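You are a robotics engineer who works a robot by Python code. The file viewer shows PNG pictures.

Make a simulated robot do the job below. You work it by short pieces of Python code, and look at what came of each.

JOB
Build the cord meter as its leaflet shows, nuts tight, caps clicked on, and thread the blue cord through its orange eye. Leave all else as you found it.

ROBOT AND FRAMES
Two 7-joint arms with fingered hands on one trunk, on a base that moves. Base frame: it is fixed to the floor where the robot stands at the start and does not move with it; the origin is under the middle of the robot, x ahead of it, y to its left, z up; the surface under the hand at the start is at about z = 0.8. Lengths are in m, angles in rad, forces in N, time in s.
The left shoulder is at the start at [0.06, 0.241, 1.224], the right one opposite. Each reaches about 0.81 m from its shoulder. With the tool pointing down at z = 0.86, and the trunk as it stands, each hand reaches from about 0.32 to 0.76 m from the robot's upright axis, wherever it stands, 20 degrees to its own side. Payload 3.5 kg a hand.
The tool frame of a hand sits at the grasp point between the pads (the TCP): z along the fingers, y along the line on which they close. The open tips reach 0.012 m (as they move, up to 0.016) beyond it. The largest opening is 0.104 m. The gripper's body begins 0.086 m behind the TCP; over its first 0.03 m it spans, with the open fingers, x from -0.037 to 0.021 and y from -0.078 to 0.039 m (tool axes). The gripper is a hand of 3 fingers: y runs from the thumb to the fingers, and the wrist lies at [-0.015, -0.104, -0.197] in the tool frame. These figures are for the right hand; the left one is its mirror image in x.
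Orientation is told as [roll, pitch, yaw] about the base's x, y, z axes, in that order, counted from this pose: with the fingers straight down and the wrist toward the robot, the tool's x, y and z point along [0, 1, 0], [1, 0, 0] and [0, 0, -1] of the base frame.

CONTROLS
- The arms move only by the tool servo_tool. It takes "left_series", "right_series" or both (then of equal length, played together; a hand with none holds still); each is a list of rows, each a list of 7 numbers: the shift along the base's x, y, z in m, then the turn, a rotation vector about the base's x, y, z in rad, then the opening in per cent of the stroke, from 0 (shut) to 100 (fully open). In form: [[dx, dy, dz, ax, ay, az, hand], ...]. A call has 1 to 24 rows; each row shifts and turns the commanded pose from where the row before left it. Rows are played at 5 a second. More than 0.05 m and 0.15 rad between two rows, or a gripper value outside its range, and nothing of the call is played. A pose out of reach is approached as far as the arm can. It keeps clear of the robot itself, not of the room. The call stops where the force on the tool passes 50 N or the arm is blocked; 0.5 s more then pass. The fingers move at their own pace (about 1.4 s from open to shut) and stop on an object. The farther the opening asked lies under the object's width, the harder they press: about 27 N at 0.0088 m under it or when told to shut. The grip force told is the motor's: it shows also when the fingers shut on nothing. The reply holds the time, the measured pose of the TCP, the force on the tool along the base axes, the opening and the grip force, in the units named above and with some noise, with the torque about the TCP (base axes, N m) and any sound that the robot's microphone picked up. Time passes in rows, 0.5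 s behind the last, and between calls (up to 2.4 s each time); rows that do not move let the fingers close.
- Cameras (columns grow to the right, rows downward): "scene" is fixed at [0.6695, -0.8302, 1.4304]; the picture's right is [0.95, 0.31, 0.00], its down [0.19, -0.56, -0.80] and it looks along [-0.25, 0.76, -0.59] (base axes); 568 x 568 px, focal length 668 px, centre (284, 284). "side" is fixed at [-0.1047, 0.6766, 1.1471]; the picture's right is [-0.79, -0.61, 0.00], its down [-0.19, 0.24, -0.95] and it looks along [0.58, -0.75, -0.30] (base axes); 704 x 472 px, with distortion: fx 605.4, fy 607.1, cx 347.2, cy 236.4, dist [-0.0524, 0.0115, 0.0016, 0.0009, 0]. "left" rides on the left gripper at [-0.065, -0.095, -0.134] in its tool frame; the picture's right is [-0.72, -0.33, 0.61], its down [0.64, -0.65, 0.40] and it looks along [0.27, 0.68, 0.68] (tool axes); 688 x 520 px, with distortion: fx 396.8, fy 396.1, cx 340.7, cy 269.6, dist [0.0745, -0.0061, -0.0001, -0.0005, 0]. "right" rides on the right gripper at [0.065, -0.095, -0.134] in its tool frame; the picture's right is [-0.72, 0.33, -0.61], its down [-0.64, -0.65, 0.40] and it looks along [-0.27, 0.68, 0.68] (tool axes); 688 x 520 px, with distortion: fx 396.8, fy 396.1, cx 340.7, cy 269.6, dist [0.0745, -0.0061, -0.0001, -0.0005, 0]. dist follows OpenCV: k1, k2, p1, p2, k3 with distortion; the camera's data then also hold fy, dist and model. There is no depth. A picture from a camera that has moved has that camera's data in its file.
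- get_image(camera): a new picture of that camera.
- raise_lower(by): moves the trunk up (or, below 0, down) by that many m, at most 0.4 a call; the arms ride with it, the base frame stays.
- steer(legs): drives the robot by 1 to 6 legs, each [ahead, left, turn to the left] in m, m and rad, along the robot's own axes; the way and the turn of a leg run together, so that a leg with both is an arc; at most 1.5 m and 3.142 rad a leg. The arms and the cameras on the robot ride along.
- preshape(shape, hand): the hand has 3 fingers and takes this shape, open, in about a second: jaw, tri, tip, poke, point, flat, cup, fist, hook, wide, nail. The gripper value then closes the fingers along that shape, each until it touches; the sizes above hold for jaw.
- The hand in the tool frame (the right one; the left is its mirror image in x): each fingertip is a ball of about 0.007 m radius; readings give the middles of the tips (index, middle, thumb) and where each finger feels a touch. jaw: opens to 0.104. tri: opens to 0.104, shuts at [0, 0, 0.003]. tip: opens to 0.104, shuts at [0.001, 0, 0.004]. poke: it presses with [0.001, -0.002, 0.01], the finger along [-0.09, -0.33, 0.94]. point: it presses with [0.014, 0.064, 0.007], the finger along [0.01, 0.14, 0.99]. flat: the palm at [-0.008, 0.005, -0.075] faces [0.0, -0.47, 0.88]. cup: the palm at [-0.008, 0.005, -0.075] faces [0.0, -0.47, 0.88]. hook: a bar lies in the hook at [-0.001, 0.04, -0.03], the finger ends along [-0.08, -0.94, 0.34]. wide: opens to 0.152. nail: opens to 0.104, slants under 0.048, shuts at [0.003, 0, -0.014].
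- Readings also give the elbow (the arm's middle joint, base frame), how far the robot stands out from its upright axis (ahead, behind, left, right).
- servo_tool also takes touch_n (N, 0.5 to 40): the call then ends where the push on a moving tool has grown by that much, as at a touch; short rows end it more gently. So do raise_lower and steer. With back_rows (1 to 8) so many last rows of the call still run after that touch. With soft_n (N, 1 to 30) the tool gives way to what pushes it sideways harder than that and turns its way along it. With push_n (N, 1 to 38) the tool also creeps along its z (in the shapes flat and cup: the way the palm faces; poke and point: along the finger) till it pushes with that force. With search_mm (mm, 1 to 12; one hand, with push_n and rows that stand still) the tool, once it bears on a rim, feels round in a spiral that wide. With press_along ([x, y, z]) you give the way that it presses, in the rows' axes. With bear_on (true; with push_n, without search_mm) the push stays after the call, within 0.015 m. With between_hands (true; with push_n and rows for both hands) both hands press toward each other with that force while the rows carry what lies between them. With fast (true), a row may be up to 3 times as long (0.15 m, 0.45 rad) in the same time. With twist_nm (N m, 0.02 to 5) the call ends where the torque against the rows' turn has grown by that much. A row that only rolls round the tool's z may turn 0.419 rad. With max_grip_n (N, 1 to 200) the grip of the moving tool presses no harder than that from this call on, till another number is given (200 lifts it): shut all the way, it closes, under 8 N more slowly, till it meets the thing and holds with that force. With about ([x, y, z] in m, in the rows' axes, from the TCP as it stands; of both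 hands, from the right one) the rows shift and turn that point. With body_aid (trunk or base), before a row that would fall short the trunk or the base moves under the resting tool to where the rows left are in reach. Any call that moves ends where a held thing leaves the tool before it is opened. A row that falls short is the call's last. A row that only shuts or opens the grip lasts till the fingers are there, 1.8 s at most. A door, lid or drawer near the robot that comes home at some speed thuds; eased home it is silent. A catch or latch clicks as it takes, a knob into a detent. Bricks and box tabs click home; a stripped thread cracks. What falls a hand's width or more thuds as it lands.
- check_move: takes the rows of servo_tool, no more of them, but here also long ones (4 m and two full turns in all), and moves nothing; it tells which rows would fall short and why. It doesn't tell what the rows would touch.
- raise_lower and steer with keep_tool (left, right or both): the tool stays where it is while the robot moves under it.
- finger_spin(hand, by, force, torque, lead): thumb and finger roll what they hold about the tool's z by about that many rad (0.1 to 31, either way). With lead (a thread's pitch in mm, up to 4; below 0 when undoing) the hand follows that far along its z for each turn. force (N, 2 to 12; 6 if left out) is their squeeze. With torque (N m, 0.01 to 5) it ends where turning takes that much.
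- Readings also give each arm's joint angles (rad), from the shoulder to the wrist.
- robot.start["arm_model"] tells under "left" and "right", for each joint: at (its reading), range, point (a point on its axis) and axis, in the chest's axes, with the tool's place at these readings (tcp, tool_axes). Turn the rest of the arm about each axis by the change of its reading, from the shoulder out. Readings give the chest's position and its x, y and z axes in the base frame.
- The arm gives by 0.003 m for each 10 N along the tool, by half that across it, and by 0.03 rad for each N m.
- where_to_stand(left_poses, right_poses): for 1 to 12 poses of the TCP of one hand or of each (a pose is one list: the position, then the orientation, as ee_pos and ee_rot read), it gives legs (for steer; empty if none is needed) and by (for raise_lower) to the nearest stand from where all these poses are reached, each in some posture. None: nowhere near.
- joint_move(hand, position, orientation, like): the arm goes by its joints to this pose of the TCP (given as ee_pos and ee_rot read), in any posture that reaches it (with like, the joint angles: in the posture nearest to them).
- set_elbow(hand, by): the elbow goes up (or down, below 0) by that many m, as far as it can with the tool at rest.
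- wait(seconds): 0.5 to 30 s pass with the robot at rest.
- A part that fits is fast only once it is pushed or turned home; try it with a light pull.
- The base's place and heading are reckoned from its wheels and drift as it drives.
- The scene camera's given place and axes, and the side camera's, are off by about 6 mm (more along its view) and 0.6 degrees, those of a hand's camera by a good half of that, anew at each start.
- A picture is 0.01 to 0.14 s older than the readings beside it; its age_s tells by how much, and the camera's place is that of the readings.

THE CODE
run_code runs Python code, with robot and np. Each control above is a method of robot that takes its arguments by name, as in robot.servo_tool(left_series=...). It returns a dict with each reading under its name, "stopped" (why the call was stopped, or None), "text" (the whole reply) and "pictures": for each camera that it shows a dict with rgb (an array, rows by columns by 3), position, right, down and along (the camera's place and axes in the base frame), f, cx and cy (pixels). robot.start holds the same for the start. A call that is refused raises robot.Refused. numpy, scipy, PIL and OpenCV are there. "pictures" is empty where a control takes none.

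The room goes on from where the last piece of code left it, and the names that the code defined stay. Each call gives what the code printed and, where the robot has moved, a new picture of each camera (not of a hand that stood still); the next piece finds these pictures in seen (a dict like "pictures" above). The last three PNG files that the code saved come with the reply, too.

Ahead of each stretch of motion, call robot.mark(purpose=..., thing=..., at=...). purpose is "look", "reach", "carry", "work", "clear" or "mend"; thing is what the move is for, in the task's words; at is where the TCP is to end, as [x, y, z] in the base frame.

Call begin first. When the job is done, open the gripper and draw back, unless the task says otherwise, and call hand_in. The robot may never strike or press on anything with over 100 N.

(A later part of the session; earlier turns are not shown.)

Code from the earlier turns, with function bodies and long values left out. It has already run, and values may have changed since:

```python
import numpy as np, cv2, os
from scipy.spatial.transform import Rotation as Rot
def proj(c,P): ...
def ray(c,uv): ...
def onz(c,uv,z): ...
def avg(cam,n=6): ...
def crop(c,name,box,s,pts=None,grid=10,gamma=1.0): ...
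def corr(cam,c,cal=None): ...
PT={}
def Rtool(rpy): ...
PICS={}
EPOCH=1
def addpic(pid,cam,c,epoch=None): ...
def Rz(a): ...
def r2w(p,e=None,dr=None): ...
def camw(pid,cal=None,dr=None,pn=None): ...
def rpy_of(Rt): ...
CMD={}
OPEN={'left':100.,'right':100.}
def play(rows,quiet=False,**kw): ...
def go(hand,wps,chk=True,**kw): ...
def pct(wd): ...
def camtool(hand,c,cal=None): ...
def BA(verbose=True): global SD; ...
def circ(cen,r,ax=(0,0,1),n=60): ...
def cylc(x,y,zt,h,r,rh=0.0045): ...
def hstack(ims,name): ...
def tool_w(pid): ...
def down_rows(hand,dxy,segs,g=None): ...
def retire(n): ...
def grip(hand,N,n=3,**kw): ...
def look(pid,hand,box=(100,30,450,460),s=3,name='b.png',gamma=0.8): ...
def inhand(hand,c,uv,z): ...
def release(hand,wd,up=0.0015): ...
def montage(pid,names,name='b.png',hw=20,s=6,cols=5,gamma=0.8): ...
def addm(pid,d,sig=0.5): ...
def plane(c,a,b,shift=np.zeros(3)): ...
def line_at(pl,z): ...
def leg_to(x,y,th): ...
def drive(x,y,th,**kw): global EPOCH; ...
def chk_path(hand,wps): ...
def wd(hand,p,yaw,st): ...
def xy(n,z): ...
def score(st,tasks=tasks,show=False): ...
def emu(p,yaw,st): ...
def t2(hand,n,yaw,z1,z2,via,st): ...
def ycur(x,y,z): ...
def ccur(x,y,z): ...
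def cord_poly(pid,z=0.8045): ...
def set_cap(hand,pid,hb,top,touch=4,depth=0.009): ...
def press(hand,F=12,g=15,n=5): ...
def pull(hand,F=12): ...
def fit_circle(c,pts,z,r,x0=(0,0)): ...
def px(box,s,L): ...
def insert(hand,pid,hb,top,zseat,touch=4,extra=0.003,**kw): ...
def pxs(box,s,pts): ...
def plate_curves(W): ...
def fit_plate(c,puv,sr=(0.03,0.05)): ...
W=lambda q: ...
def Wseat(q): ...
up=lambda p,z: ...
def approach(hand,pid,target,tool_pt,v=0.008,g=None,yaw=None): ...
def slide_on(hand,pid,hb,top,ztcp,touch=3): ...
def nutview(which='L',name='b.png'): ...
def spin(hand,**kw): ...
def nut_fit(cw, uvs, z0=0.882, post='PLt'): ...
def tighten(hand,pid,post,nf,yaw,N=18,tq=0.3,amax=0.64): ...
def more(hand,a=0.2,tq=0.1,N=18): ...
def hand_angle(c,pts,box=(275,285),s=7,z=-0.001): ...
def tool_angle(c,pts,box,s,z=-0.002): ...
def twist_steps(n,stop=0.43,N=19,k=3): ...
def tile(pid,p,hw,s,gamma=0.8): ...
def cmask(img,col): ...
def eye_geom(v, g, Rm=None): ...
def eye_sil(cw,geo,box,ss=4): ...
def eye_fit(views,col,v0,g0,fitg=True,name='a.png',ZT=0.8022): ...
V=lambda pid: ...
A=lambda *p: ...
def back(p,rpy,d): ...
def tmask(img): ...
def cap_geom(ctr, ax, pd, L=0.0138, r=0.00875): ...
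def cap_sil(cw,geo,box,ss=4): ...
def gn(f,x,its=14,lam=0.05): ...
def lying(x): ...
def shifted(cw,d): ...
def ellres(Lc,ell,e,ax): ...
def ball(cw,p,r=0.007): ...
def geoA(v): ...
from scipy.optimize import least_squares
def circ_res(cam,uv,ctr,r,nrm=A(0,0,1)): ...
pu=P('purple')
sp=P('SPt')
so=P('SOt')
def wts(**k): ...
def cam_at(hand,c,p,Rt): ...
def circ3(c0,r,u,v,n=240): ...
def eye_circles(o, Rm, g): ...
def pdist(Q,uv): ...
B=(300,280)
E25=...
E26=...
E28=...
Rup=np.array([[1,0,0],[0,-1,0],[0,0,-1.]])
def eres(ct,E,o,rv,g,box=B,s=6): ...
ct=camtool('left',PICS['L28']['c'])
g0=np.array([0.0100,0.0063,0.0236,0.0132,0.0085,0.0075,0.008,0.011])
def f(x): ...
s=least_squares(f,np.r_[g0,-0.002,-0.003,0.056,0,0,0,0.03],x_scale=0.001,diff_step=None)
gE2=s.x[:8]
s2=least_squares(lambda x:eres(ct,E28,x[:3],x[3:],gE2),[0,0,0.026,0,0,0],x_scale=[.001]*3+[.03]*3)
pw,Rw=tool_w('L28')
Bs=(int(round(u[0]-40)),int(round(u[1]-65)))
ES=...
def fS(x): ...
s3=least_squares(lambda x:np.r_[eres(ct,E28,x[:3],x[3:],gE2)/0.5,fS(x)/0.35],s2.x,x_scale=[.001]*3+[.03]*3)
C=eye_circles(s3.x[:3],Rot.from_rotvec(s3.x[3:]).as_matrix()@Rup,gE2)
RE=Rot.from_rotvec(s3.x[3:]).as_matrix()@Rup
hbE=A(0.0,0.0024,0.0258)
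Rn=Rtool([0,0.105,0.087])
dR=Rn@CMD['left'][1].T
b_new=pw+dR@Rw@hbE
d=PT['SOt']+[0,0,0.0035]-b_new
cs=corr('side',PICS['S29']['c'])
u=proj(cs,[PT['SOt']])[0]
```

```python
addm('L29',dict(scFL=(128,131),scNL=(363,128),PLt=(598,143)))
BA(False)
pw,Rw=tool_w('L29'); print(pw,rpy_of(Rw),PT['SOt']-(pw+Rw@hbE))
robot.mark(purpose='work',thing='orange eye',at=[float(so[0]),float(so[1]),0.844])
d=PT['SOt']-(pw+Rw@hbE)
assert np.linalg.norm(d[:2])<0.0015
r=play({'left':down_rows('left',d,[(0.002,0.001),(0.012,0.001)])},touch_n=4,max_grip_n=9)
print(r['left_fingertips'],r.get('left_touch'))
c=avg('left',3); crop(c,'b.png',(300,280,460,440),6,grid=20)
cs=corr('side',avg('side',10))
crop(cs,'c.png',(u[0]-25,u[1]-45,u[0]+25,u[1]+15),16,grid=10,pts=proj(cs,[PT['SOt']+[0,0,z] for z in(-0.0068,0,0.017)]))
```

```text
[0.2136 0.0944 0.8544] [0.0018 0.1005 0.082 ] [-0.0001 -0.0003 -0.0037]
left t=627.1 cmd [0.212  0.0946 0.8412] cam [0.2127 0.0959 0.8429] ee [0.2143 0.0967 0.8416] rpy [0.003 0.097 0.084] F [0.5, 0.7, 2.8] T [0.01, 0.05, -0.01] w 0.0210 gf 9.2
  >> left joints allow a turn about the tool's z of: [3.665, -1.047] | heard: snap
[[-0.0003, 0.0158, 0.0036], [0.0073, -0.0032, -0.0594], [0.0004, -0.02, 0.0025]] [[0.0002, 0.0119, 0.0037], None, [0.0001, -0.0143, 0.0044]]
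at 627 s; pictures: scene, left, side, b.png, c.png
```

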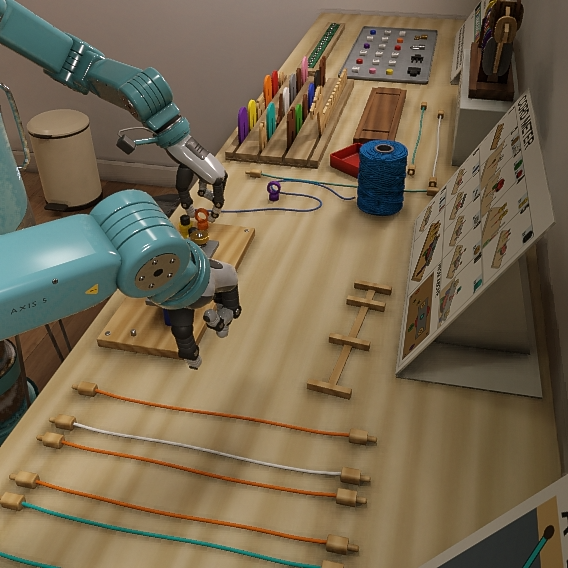

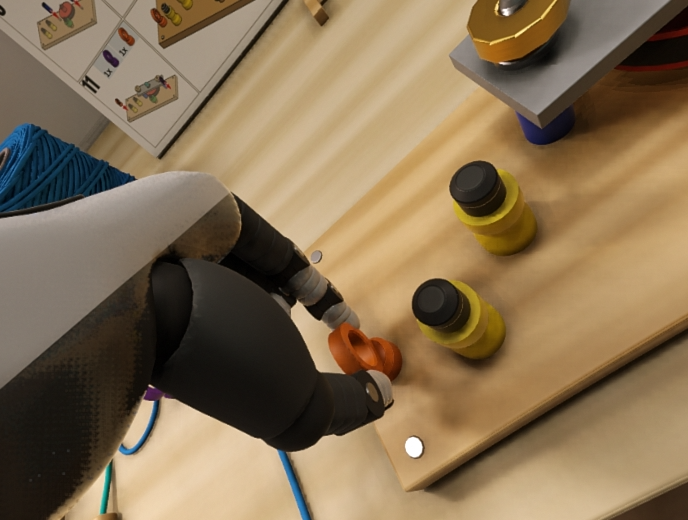

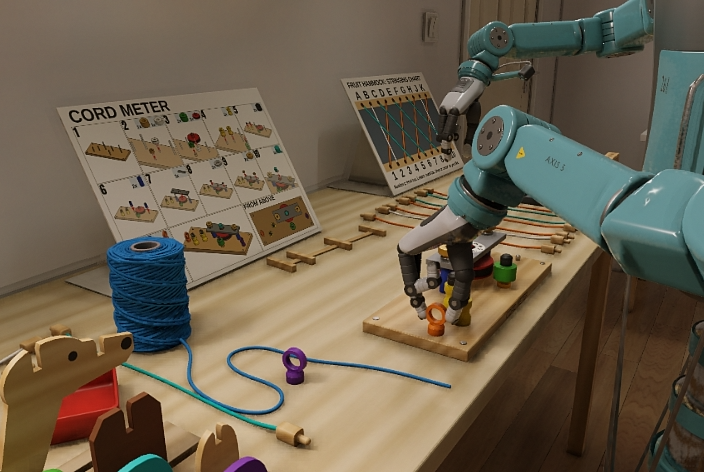

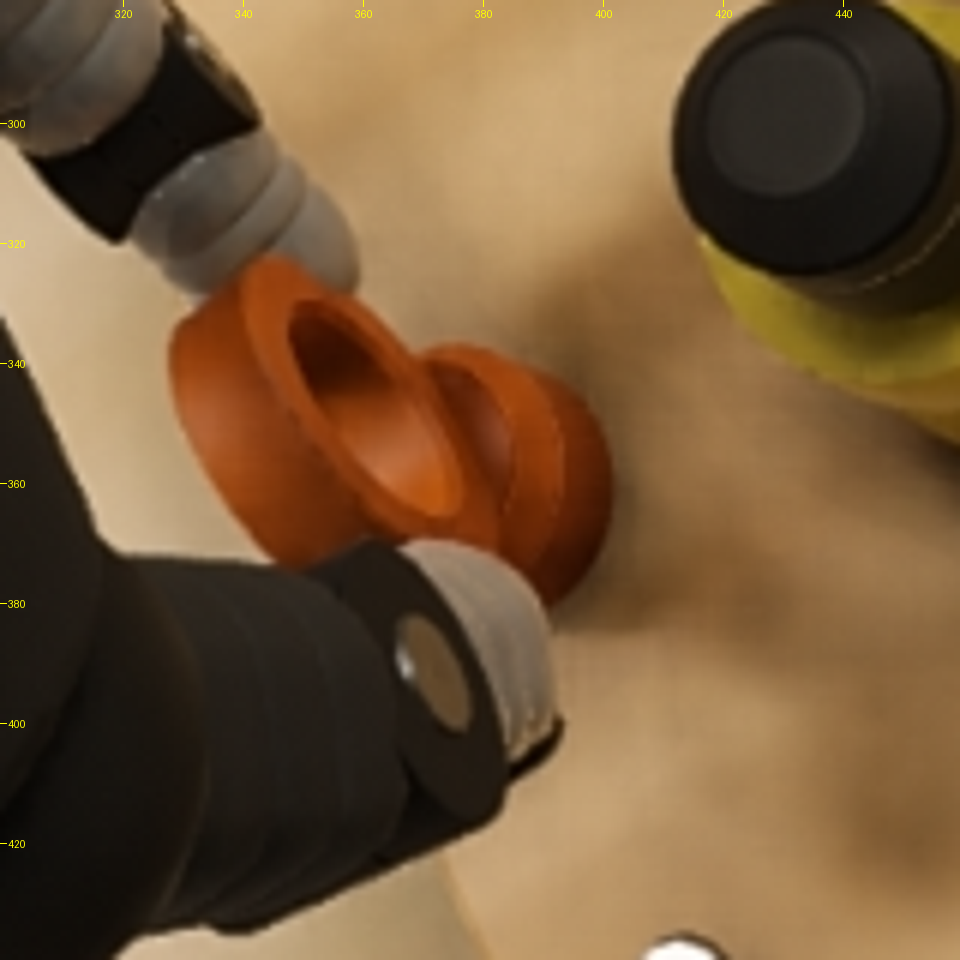

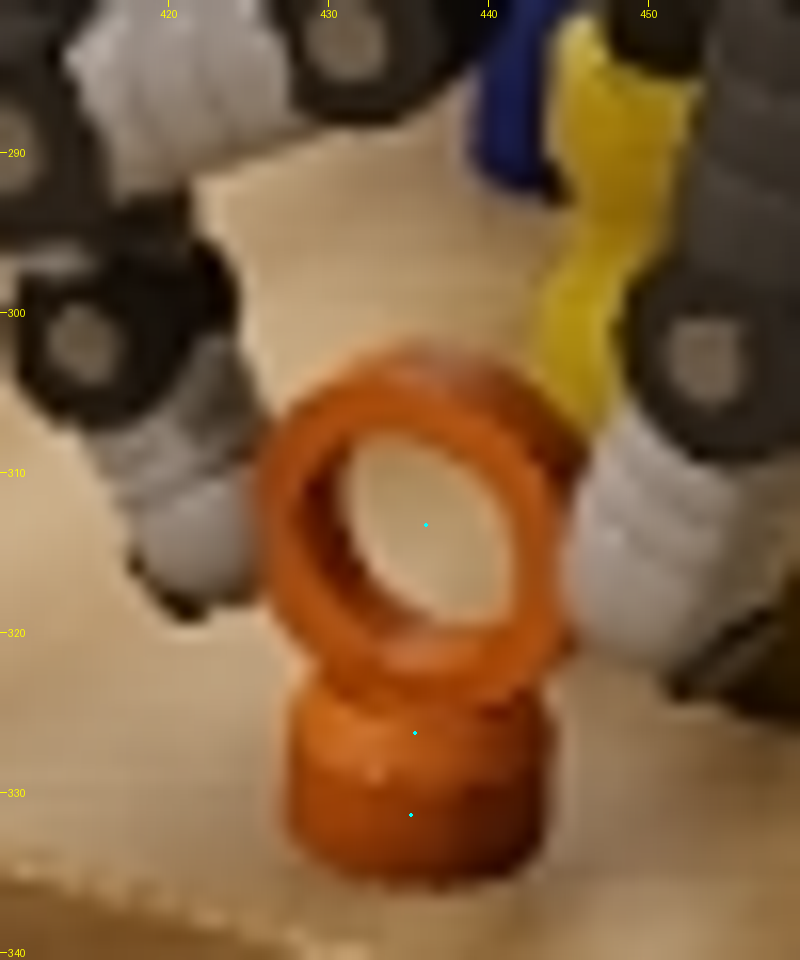

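```python
r=play({'left':[[0,0,0.0013,0,0,0,0]]*5+[[0,0,0,0,0,0,0]]*3},max_grip_n=9)
print(r['left_fingertips'],r.get('left_touch'))
cs=corr('side',avg('side',10))
crop(cs,'c.png',(u[0]-25,u[1]-45,u[0]+25,u[1]+15),16,grid=10,pts=proj(cs,[PT['SOt']+[0,0,z] for z in(-0.0068,0,0.017)]))
```

```text
left t=628.8 cmd [0.212  0.0946 0.8477] cam [0.2141 0.0965 0.8446] ee [0.2153 0.0967 0.8453] rpy [0.002 0.101 0.082] F [1.8, 0.2, -6.4] T [0.02, -0.01, 0.0] w 0.0204 gf 8.8
  >> left joints allow a turn about the tool's z of: [3.665, -0.873]
[[0.0003, 0.0179, 0.0041], [0.0073, -0.0032, -0.0594], [0.0003, -0.0192, 0.0022]] [[0.0, 0.013, 0.0037], None, [-0.0002, -0.0132, 0.0042]]
at 629 s; pictures: scene, side, c.png
```

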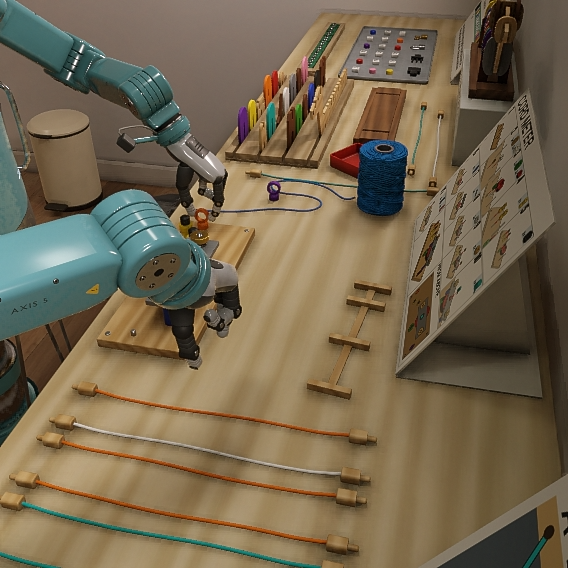

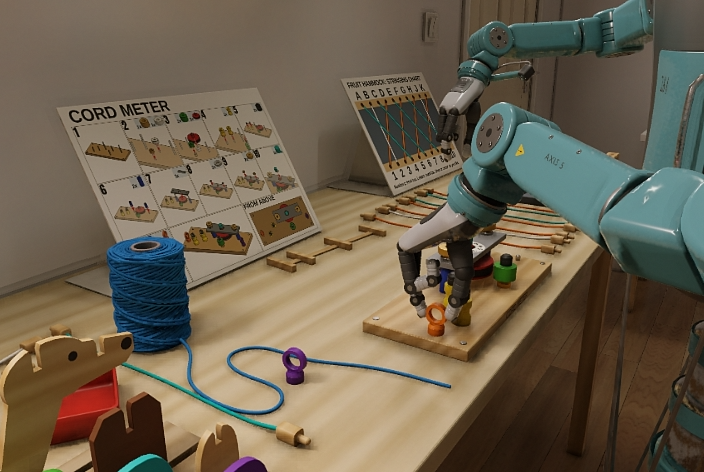

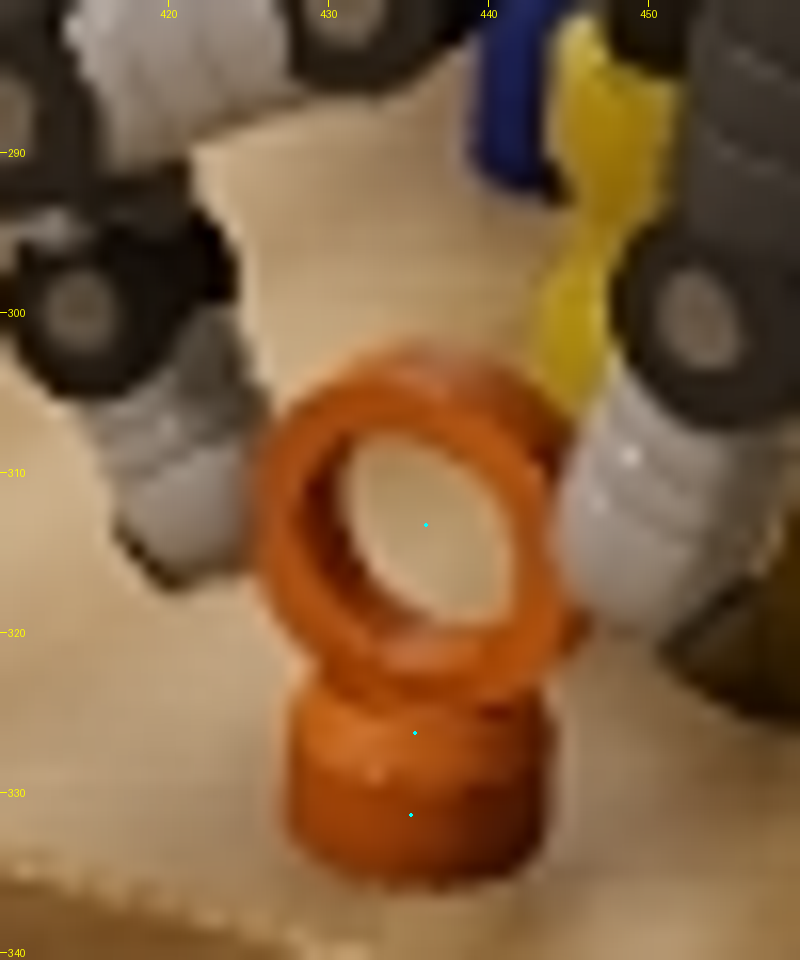

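```python
def cm(hand,wps):
    p,Rt=CMD[hand]; rows=[]
    for q,o in wps:
        R2=Rtool([0,0,o] if np.isscalar(o) else o); rows.append([*map(float,np.array(q)-p),*map(float,Rot.from_matrix(R2@Rt.T).as_rotvec()),OPEN[hand]]); p=np.array(q,float);Rt=R2
    return robot.check_move(**{hand+'_series':rows})['text'].split('\n')[0]
for ro,pi in[(0,0),(0,0.1),(0.2,0.1),(-0.2,0.1),(0,-0.3),(-0.3,-0.3),(0.2,0.3),(-0.5,-0.5)]:
    print(ro,pi,cm('left',[([pu[0],pu[1],0.88],[ro,pi,0.167]),([pu[0],pu[1],0.828],[ro,pi,0.167]),([pu[0],pu[1],0.93],[ro,pi,0.167]),([sp[0],sp[1],0.93],[ro,pi,0.083]),([sp[0],sp[1],0.843],[ro,pi,0.083])])[:420])
# middle finger's knuckles in the tool frame
pw,Rw=tool_w('L28'); cs=corr('side',PICS['S28']['c'])
for nm,uv,xs in[('PIP',(411.2,271.6),(0.020,0.024)),('DIP',(433.7,267.0),(0.016,0.02))]:
    d=ray(cs,uv); o=Rw.T@(np.array(cs['position'])-pw); d=Rw.T@d
    print(nm,[np.round(o+d*(x-o[0])/d[0],4) for x in xs])
cw=camw('L24'); q=onz(cw,pxs((0,0),2,[(978,530),(1067,460),(1135,510),(1060,590),(1000,485)]),0.882); print(np.linalg.norm(q[:,:2]-PT['PRt'][:2],axis=1))
print(Rz(-0.085)@(PT['PRt']-PT['SPt']), Rz(-0.085)@(onz(cw,pxs((0,0),2,[(1256,598),(1067,437)]),0.865)-PT['SPt']).T)
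```

```text
0 0 left hand would fall short: row 4, 5 (row 4: the arm would meet the robot's body; short by 0.043 m and 0.0 rad; the last pose is in reach with the trunk moved by 0.05 m; with body_aid the robot looks for a place from which the rows are in reach)
0 0.1 every row is in reach
0.2 0.1 every row is in reach
-0.2 0.1 every row is in reach
0 -0.3 left hand would fall short: row 4, 5 (row 4: the arm would meet the robot's body; short by 0.135 m and 0.017 rad; the last pose is in reach with the trunk moved by 0.1 m; with body_aid the robot looks for a place from which the rows are in reach)
-0.3 -0.3 left hand would fall short: row 4, 5 (row 4: the arm would meet the robot's body; short by 0.1 m and 0.017 rad; the last pose is in reach with the trunk moved by 0.05 m; with body_aid the robot looks for a place from which the rows are in reach)
0.2 0.3 every row is in reach
-0.5 -0.5 left hand would fall short: row 4, 5 (row 4: the arm would meet the robot's body; short by 0.098 m and 0.017 rad; another posture of the arm reaches the last pose; with body_aid the robot looks for a place from which the rows are in reach)
PIP [array([ 0.02  ,  0.0224, -0.0332]), array([ 0.024 ,  0.0204, -0.0349])]
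DIP [array([ 0.016 , -0.0037, -0.043 ]), array([ 0.02  , -0.0055, -0.0446])]
[0.0142 0.0144 0.0152 0.0151 0.0144]
[0.0426 0.0398 0.0605] [[0.0146 0.0675]
 [0.0227 0.0226]
 [0.0402 0.0402]]
at 629 s; pictures: scene, side
```

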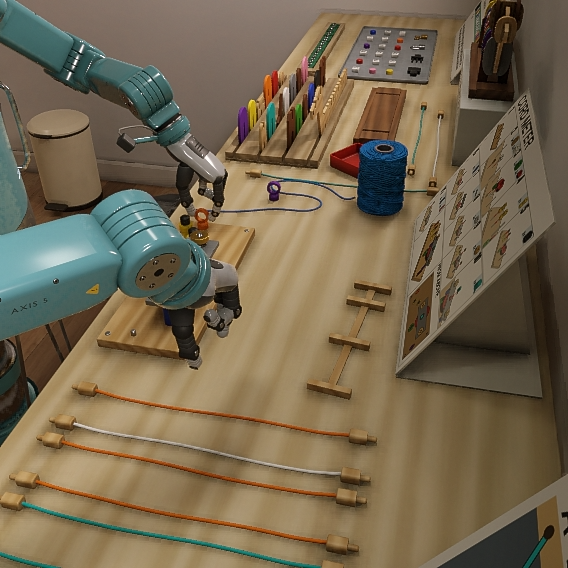

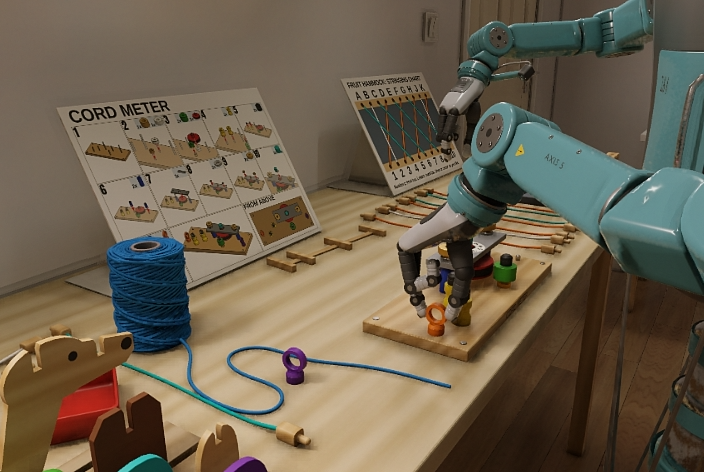

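```python
robot.mark(purpose='clear',thing='orange eye',at=[0.213,0.096,0.875])
r=play({'left':[[0,0,-0.003,0,0,0,pct(0.03)],[0,0,0,0,0,0,pct(0.041)],[0,0,0.002,0,0,0,pct(0.041)]]},quiet=True); print(r['left_fingertips'],r.get('left_touch'))
robot.mark(purpose='reach',thing='purple eye',at=[float(pu[0]),float(pu[1]),0.828])
oP=[0.2,0.1,0.167]; p=CMD['left'][0]
tg=A(pu[0],pu[1],0.8257)-Rtool(oP)@A(0.0,-0.0007,0.0034); print(tg)
wps=[([p[0]+0.001,p[1],0.882],None,None),([0.26,0.2,0.882],[0.14,0.1,0.14],None),(tg+[-0.001,-0.0015,0.029],oP,None)]
r=go('left',wps,v=0.03,blend=0.015)
print(r['left_fingertips'])
c=look('L30','left',(0,0,688,520),2,'a.png')
crop(c,'b.png',(300,280,460,440),6,grid=20,gamma=0.7)
cs=corr('side',avg('side',10)); u=proj(cs,[PT['purple']])[0]; Rt=CMD['left'][1]; p=CMD['left'][0]
crop(cs,'c.png',(u[0]-45,u[1]-50,u[0]+45,u[1]+30),11,grid=10,pts=proj(cs,[PT['purple'],r2w(p+Rt@A(*r['left_fingertips'][0]),EPOCH),r2w(p+Rt@A(*r['left_fingertips'][2]),EPOCH)]))
```

```text
>> left joints allow a turn about the tool's z of: [3.665, -0.873]
[[-0.0001, 0.0273, 0.0039], [0.0096, -0.0041, -0.0478], [-0.0011, -0.0275, 0.0029]] None
[0.2933 0.2593 0.8289]
left t=633.0 cmd [0.2923 0.2578 0.8579] cam [0.2932 0.2592 0.8568] ee [0.2954 0.2598 0.8573] rpy [0.198 0.098 0.169] F [0.5, 0.6, -0.1] T [0.0, -0.03, -0.01] w 0.0419 gf 0.1
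  >> left joints allow a turn about the tool's z of: [1.571, -2.269]
[[-0.0001, 0.0273, 0.0039], [0.0096, -0.0041, -0.0478], [-0.0011, -0.0275, 0.0029]]
{'Y2b': [303, 631], 'purple': [797, 714]}
at 633 s; pictures: scene, left, side, a.png, b.png, c.png
```

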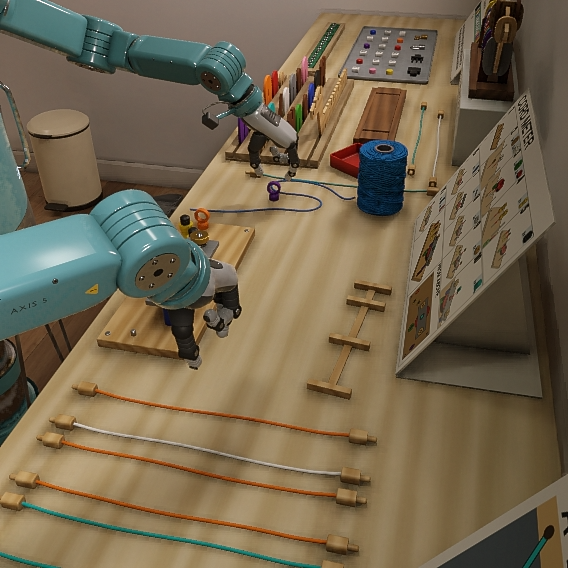

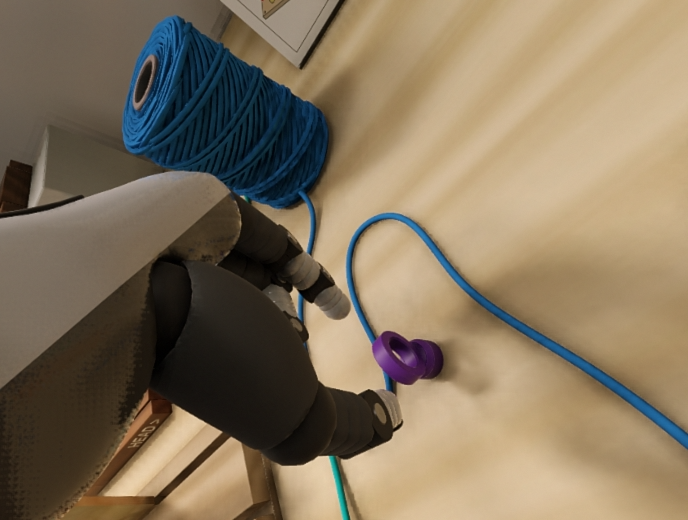

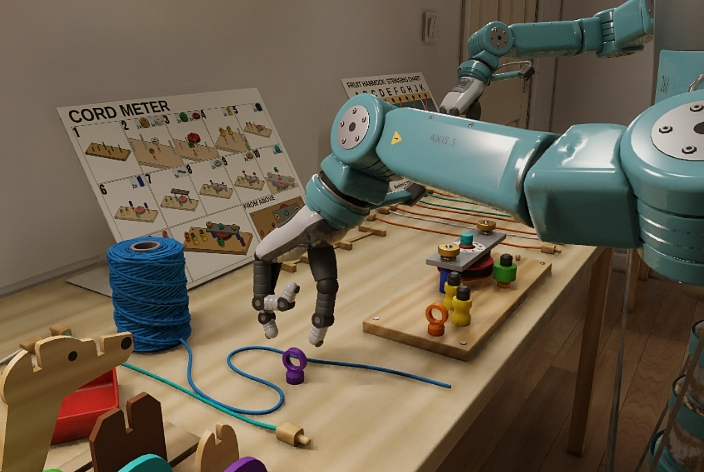

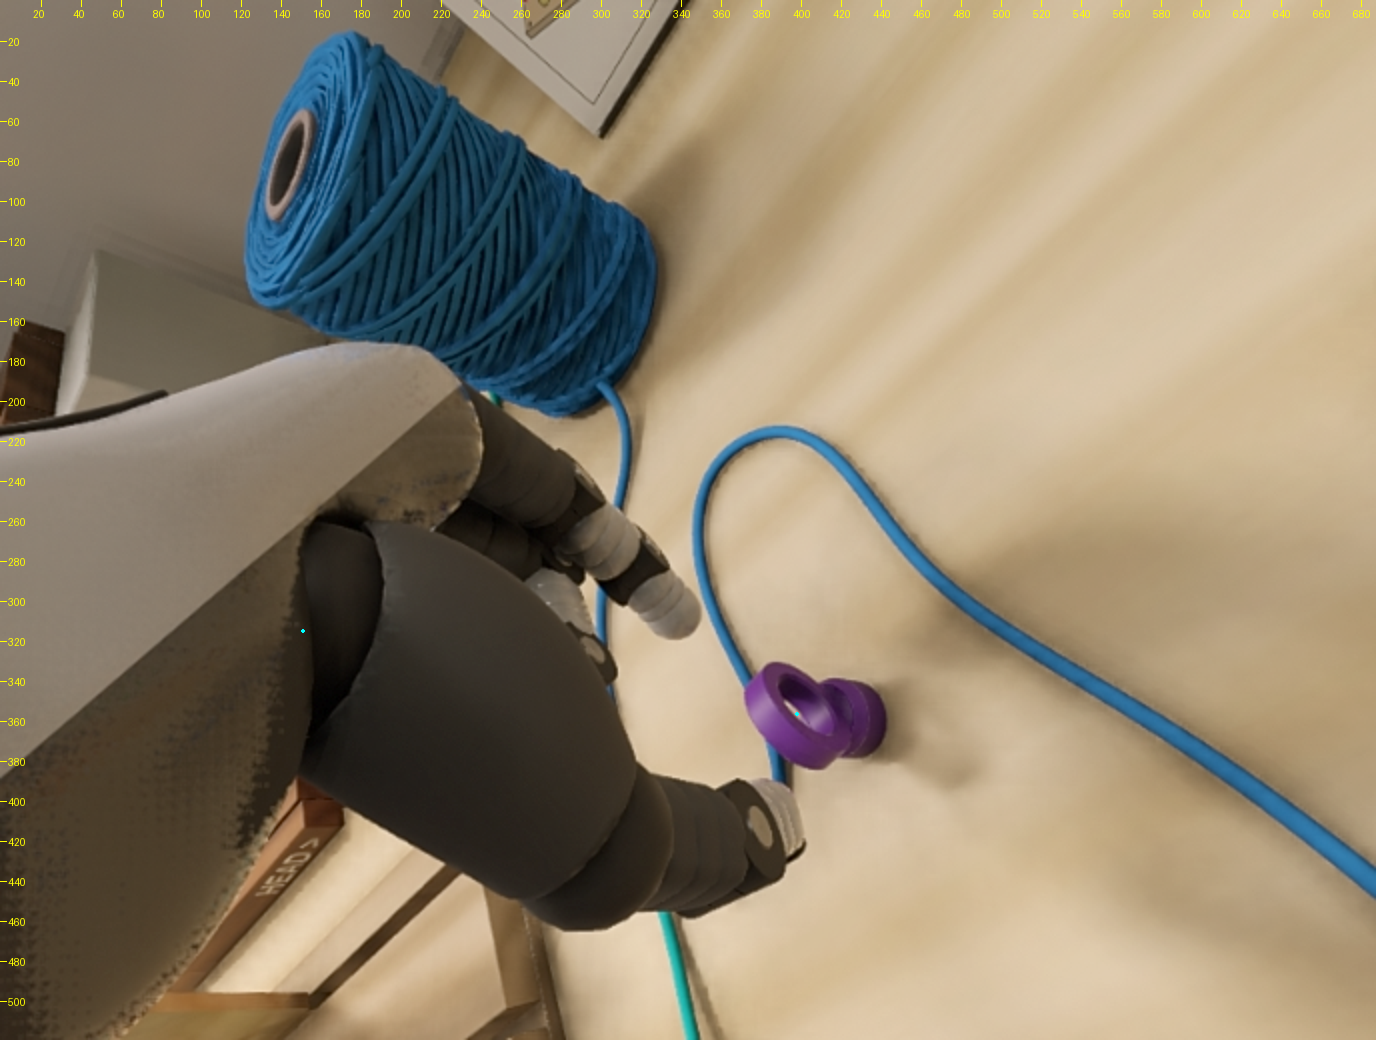

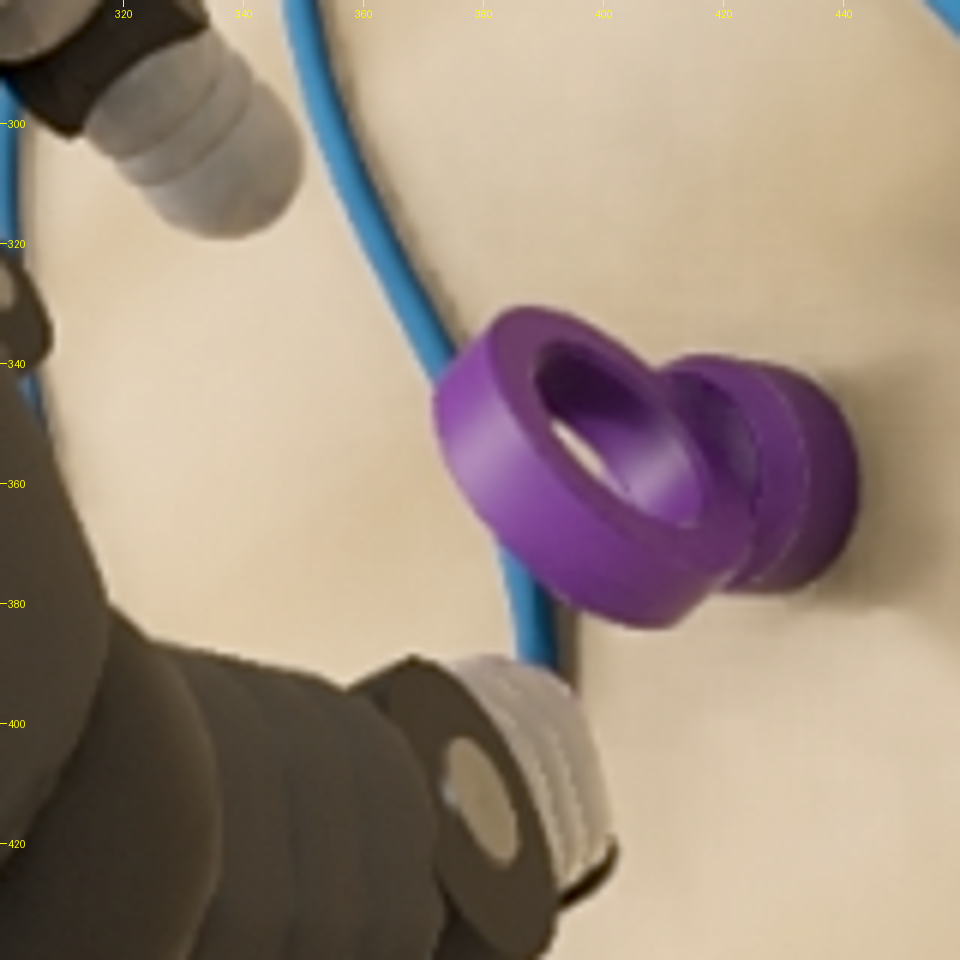

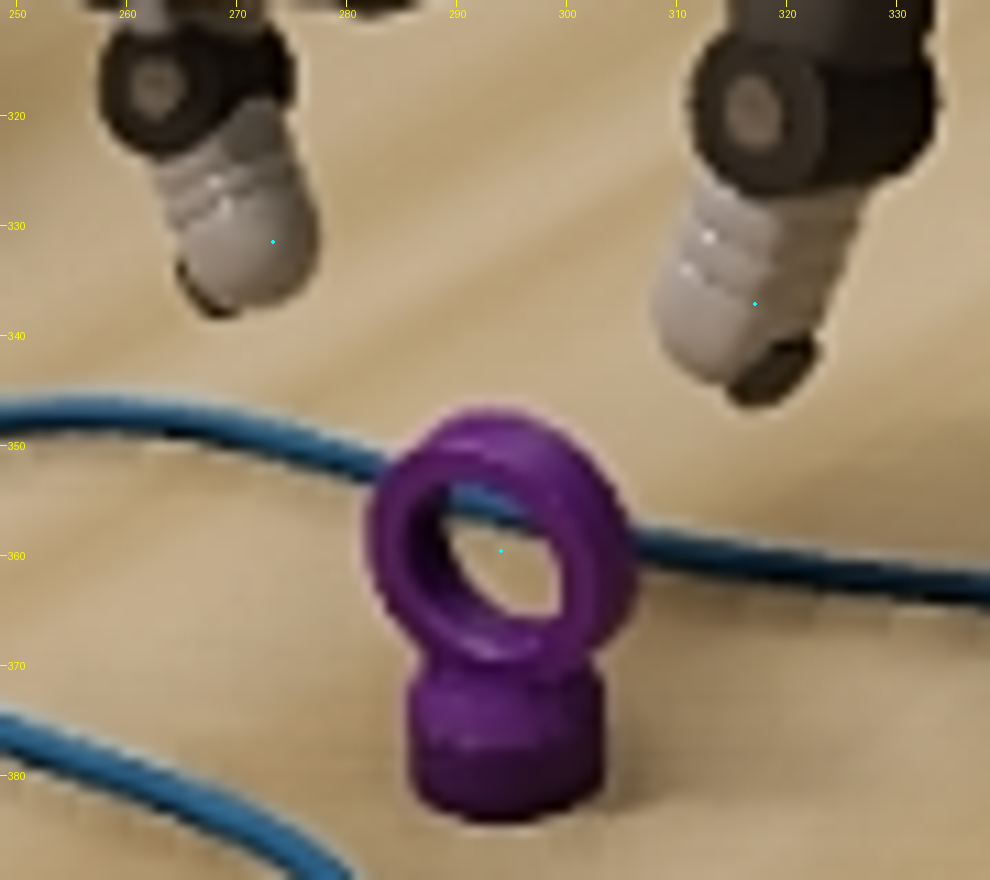

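```python
E30=dict(fo=[(530,306),(497,325),(492,365),(510,420),(555,485),(615,545),(680,578),(735,570),(752,530),(735,470),(700,415),(660,372),(610,335),(570,314)],
 fi=[(562,339),(536,360),(540,405),(570,455),(620,500),(675,527),(702,505),(692,455),(655,398),(610,358)],bo=[(433,410),(442,455),(475,510),(530,572),(590,615),(645,630)],
 bb=[(820,385),(848,425),(859,480),(850,535),(820,578)],ct=[(690,372),(730,405),(755,455),(757,500)])
ct=camtool('left',PICS['L30']['c']); Rt=Rtool([0.198,0.098,0.169])
def rvE(hd): 
    Rwd=np.c_[[np.cos(hd),np.sin(hd),0],[np.sin(hd),-np.cos(hd),0],[0,0,1]]
    Rwd[:,1]=np.cross(Rwd[:,2],Rwd[:,0]); M=Rt.T@Rwd
    return Rot.from_matrix(M@Rup.T).as_rotvec()
print(np.linalg.det(Rup))
Bs=(int(round(u[0]-45)),int(round(u[1]-50))); balls=pxs(Bs,11,[(250,238),(728,312)]); ft=np.array(r['left_fingertips'])[[0,2]]
pring=PT['purple']+[0,0,0.0004]
def f(x):
    # x: TCP (world), heading of the hole's axis
    o=Rt.T@(pring-[0,0,gE2[2]]-x[:3])
    return np.r_[eres(ct,E30,o,rvE(x[3]),gE2)/0.7,(proj(cs,x[:3]+ft@Rt.T)-balls).ravel()/0.5]
s=least_squares(f,[*CMD['left'][0],1.74],x_scale=[.001]*3+[.03]); print(s.x,np.degrees(s.x[3]),np.std(s.fun),s.fun[-4:],np.sqrt(np.diag(np.linalg.inv(s.jac.T@s.jac))))
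dd=pring-(s.x[:3]+Rt@A(0.0002,-0.0007,0.0034)); print('move',dd)
```

```text
1.0
[0.2925 0.257  0.8577 1.721 ] 98.60644407678203 0.9200160594323781 [ 1.6518  1.7312  2.471  -0.3107] [0.0001 0.0002 0.0003 0.0111]
move [ 0.0003  0.0001 -0.0287]
at 633 s; pictures: none, as the robot has not moved
```

```python
r=play({'left':down_rows('left',[-0.0003,-0.0002],[(0.021,0.007),(0.0075,0.003)],g=pct(0.037))},touch_n=2)
print(r['left_fingertips'],r.get('left_touch'))
c=avg('left'); addpic('L31','left',c); ft=np.array(r['left_fingertips'])[[0,2]]
o=Rt.T@A(0,0,-gE2[2])+A(0.0002,-0.0007,0.0034); C=eye_circles(o,Rot.from_rotvec(rvE(1.721)).as_matrix()@Rup,gE2)
crop(c,'b.png',(300,280,460,440),6,grid=20,gamma=0.7,pts=np.concatenate([proj(ct,v[::8]) for k,v in C.items() if k in('fo','bb')]))
cs=corr('side',avg('side',10)); pT=pring-Rt@A(0.0002,-0.0007,0.0034)
crop(cs,'c.png',(u[0]-45,u[1]-50,u[0]+45,u[1]+30),11,grid=10,pts=proj(cs,[pring,*(pT+ft@Rt.T)]))
```

```text
left t=635.0 cmd [0.292  0.2576 0.8294] cam [0.2922 0.2577 0.8291] ee [0.2926 0.2586 0.8286] rpy [0.198 0.097 0.169] F [0.0, 0.0, -0.4] T [0.01, 0.0, 0.01] w 0.0385 gf 0.1
  >> left joints allow a turn about the tool's z of: [1.396, -2.094]
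[[-0.0001, 0.026, 0.0043], [0.0095, -0.0038, -0.0468], [0.0007, -0.0258, 0.0025]] None
at 635 s; pictures: scene, left, side, b.png, c.png
```

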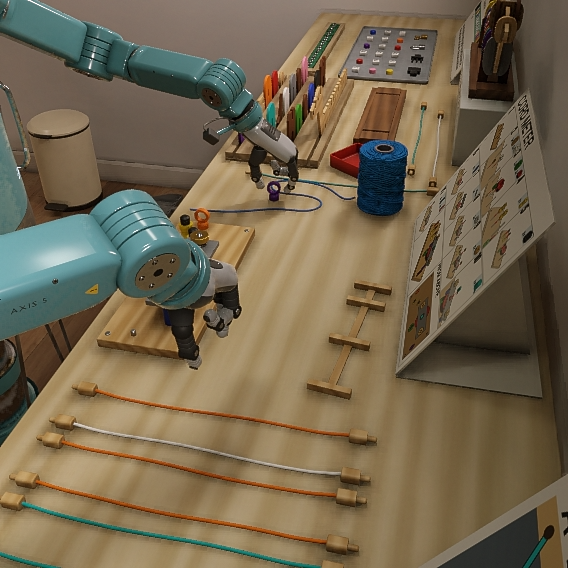

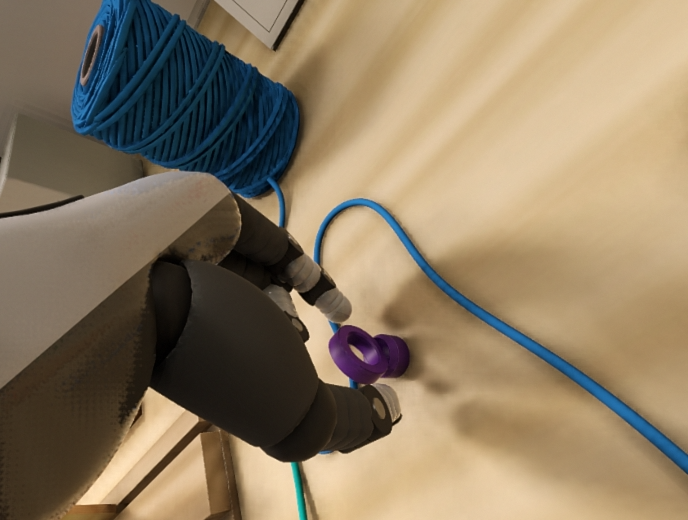

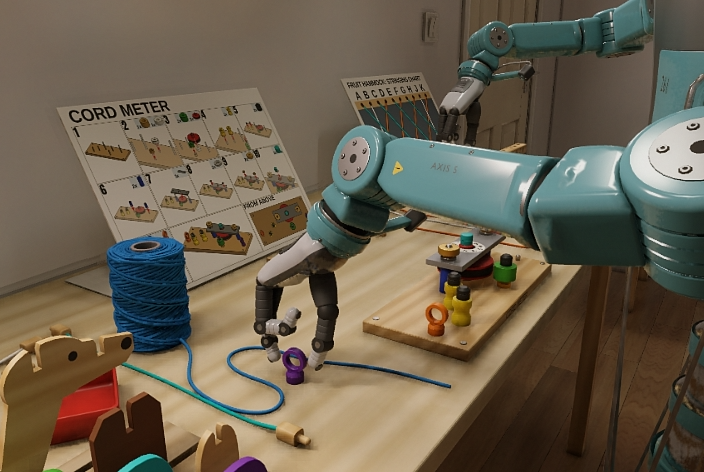

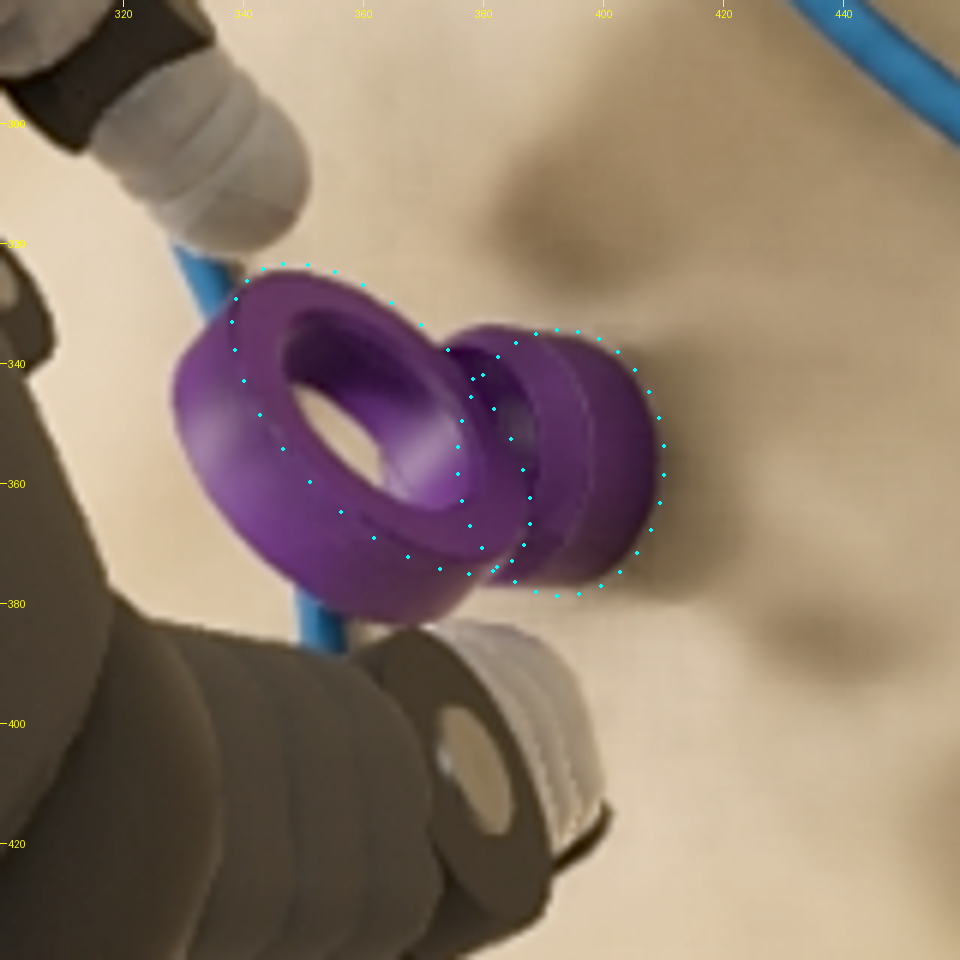

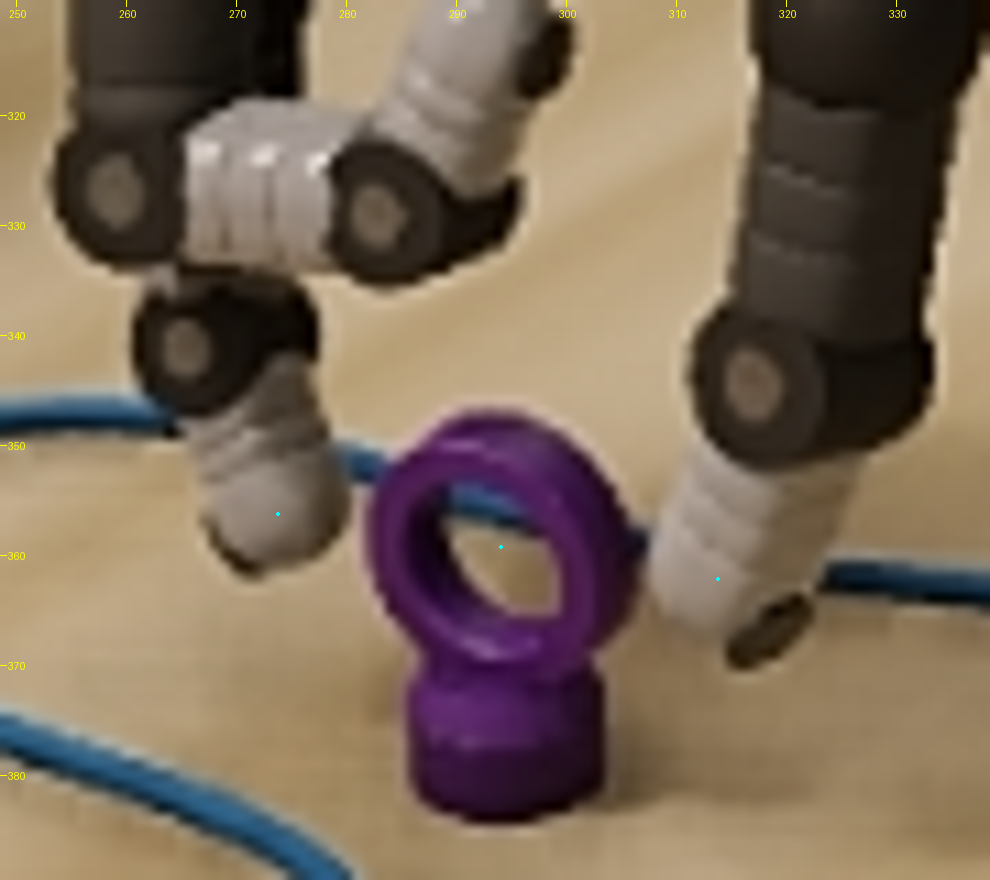

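```python
r=play({'left':[[0,0,-0.0006,0,0,0,0],[0,0,0,0,0,0,0],[0,0,0,0,0,0,0]]},max_grip_n=7.5)
print(r['left_fingertips'],r.get('left_touch'))
c=avg('left'); addpic('L32','left',c)
crop(c,'b.png',(300,280,460,440),6,grid=20,gamma=0.7)
cs=corr('side',avg('side',10)); crop(cs,'c.png',(u[0]-45,u[1]-50,u[0]+45,u[1]+30),11,grid=10,pts=proj(cs,[pring]))
robot.mark(purpose='carry',thing='purple eye',at=[float(sp[0]),float(sp[1]),0.845])
oS=[0.2,0.18,0.083]
wps=[([0.293,0.255,0.885],None,None),([0.29,0.14,0.935],[0.2,0.13,0.14],None),([0.262,-0.14,0.94],[0.2,0.18,0.09],None),([sp[0]+0.001,sp[1]-0.002,0.925],oS,None),([sp[0]+0.001,sp[1]-0.001,0.868],oS,None)]
print(cm('left',[(w[0],w[1] or oP) for w in wps]+[([sp[0],sp[1],0.843],oS)]))
```

```text
left t=636.9 cmd [0.292  0.2576 0.8288] cam [0.292  0.2576 0.8285] ee [0.2935 0.2583 0.8294] rpy [0.198 0.098 0.169] F [-0.7, -0.7, 0.6] T [0.02, 0.04, 0.02] w 0.0232 gf 7.4
  >> left joints allow a turn about the tool's z of: [1.396, -2.094]
[[-0.0018, 0.0156, 0.0044], [0.0085, -0.0043, -0.0552], [0.0002, -0.0195, 0.0023]] [[-0.0001, 0.0106, 0.0015], None, [-0.0007, -0.0147, 0.0037]]
every row is in reach
at 637 s; pictures: scene, left, side, b.png, c.png
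```

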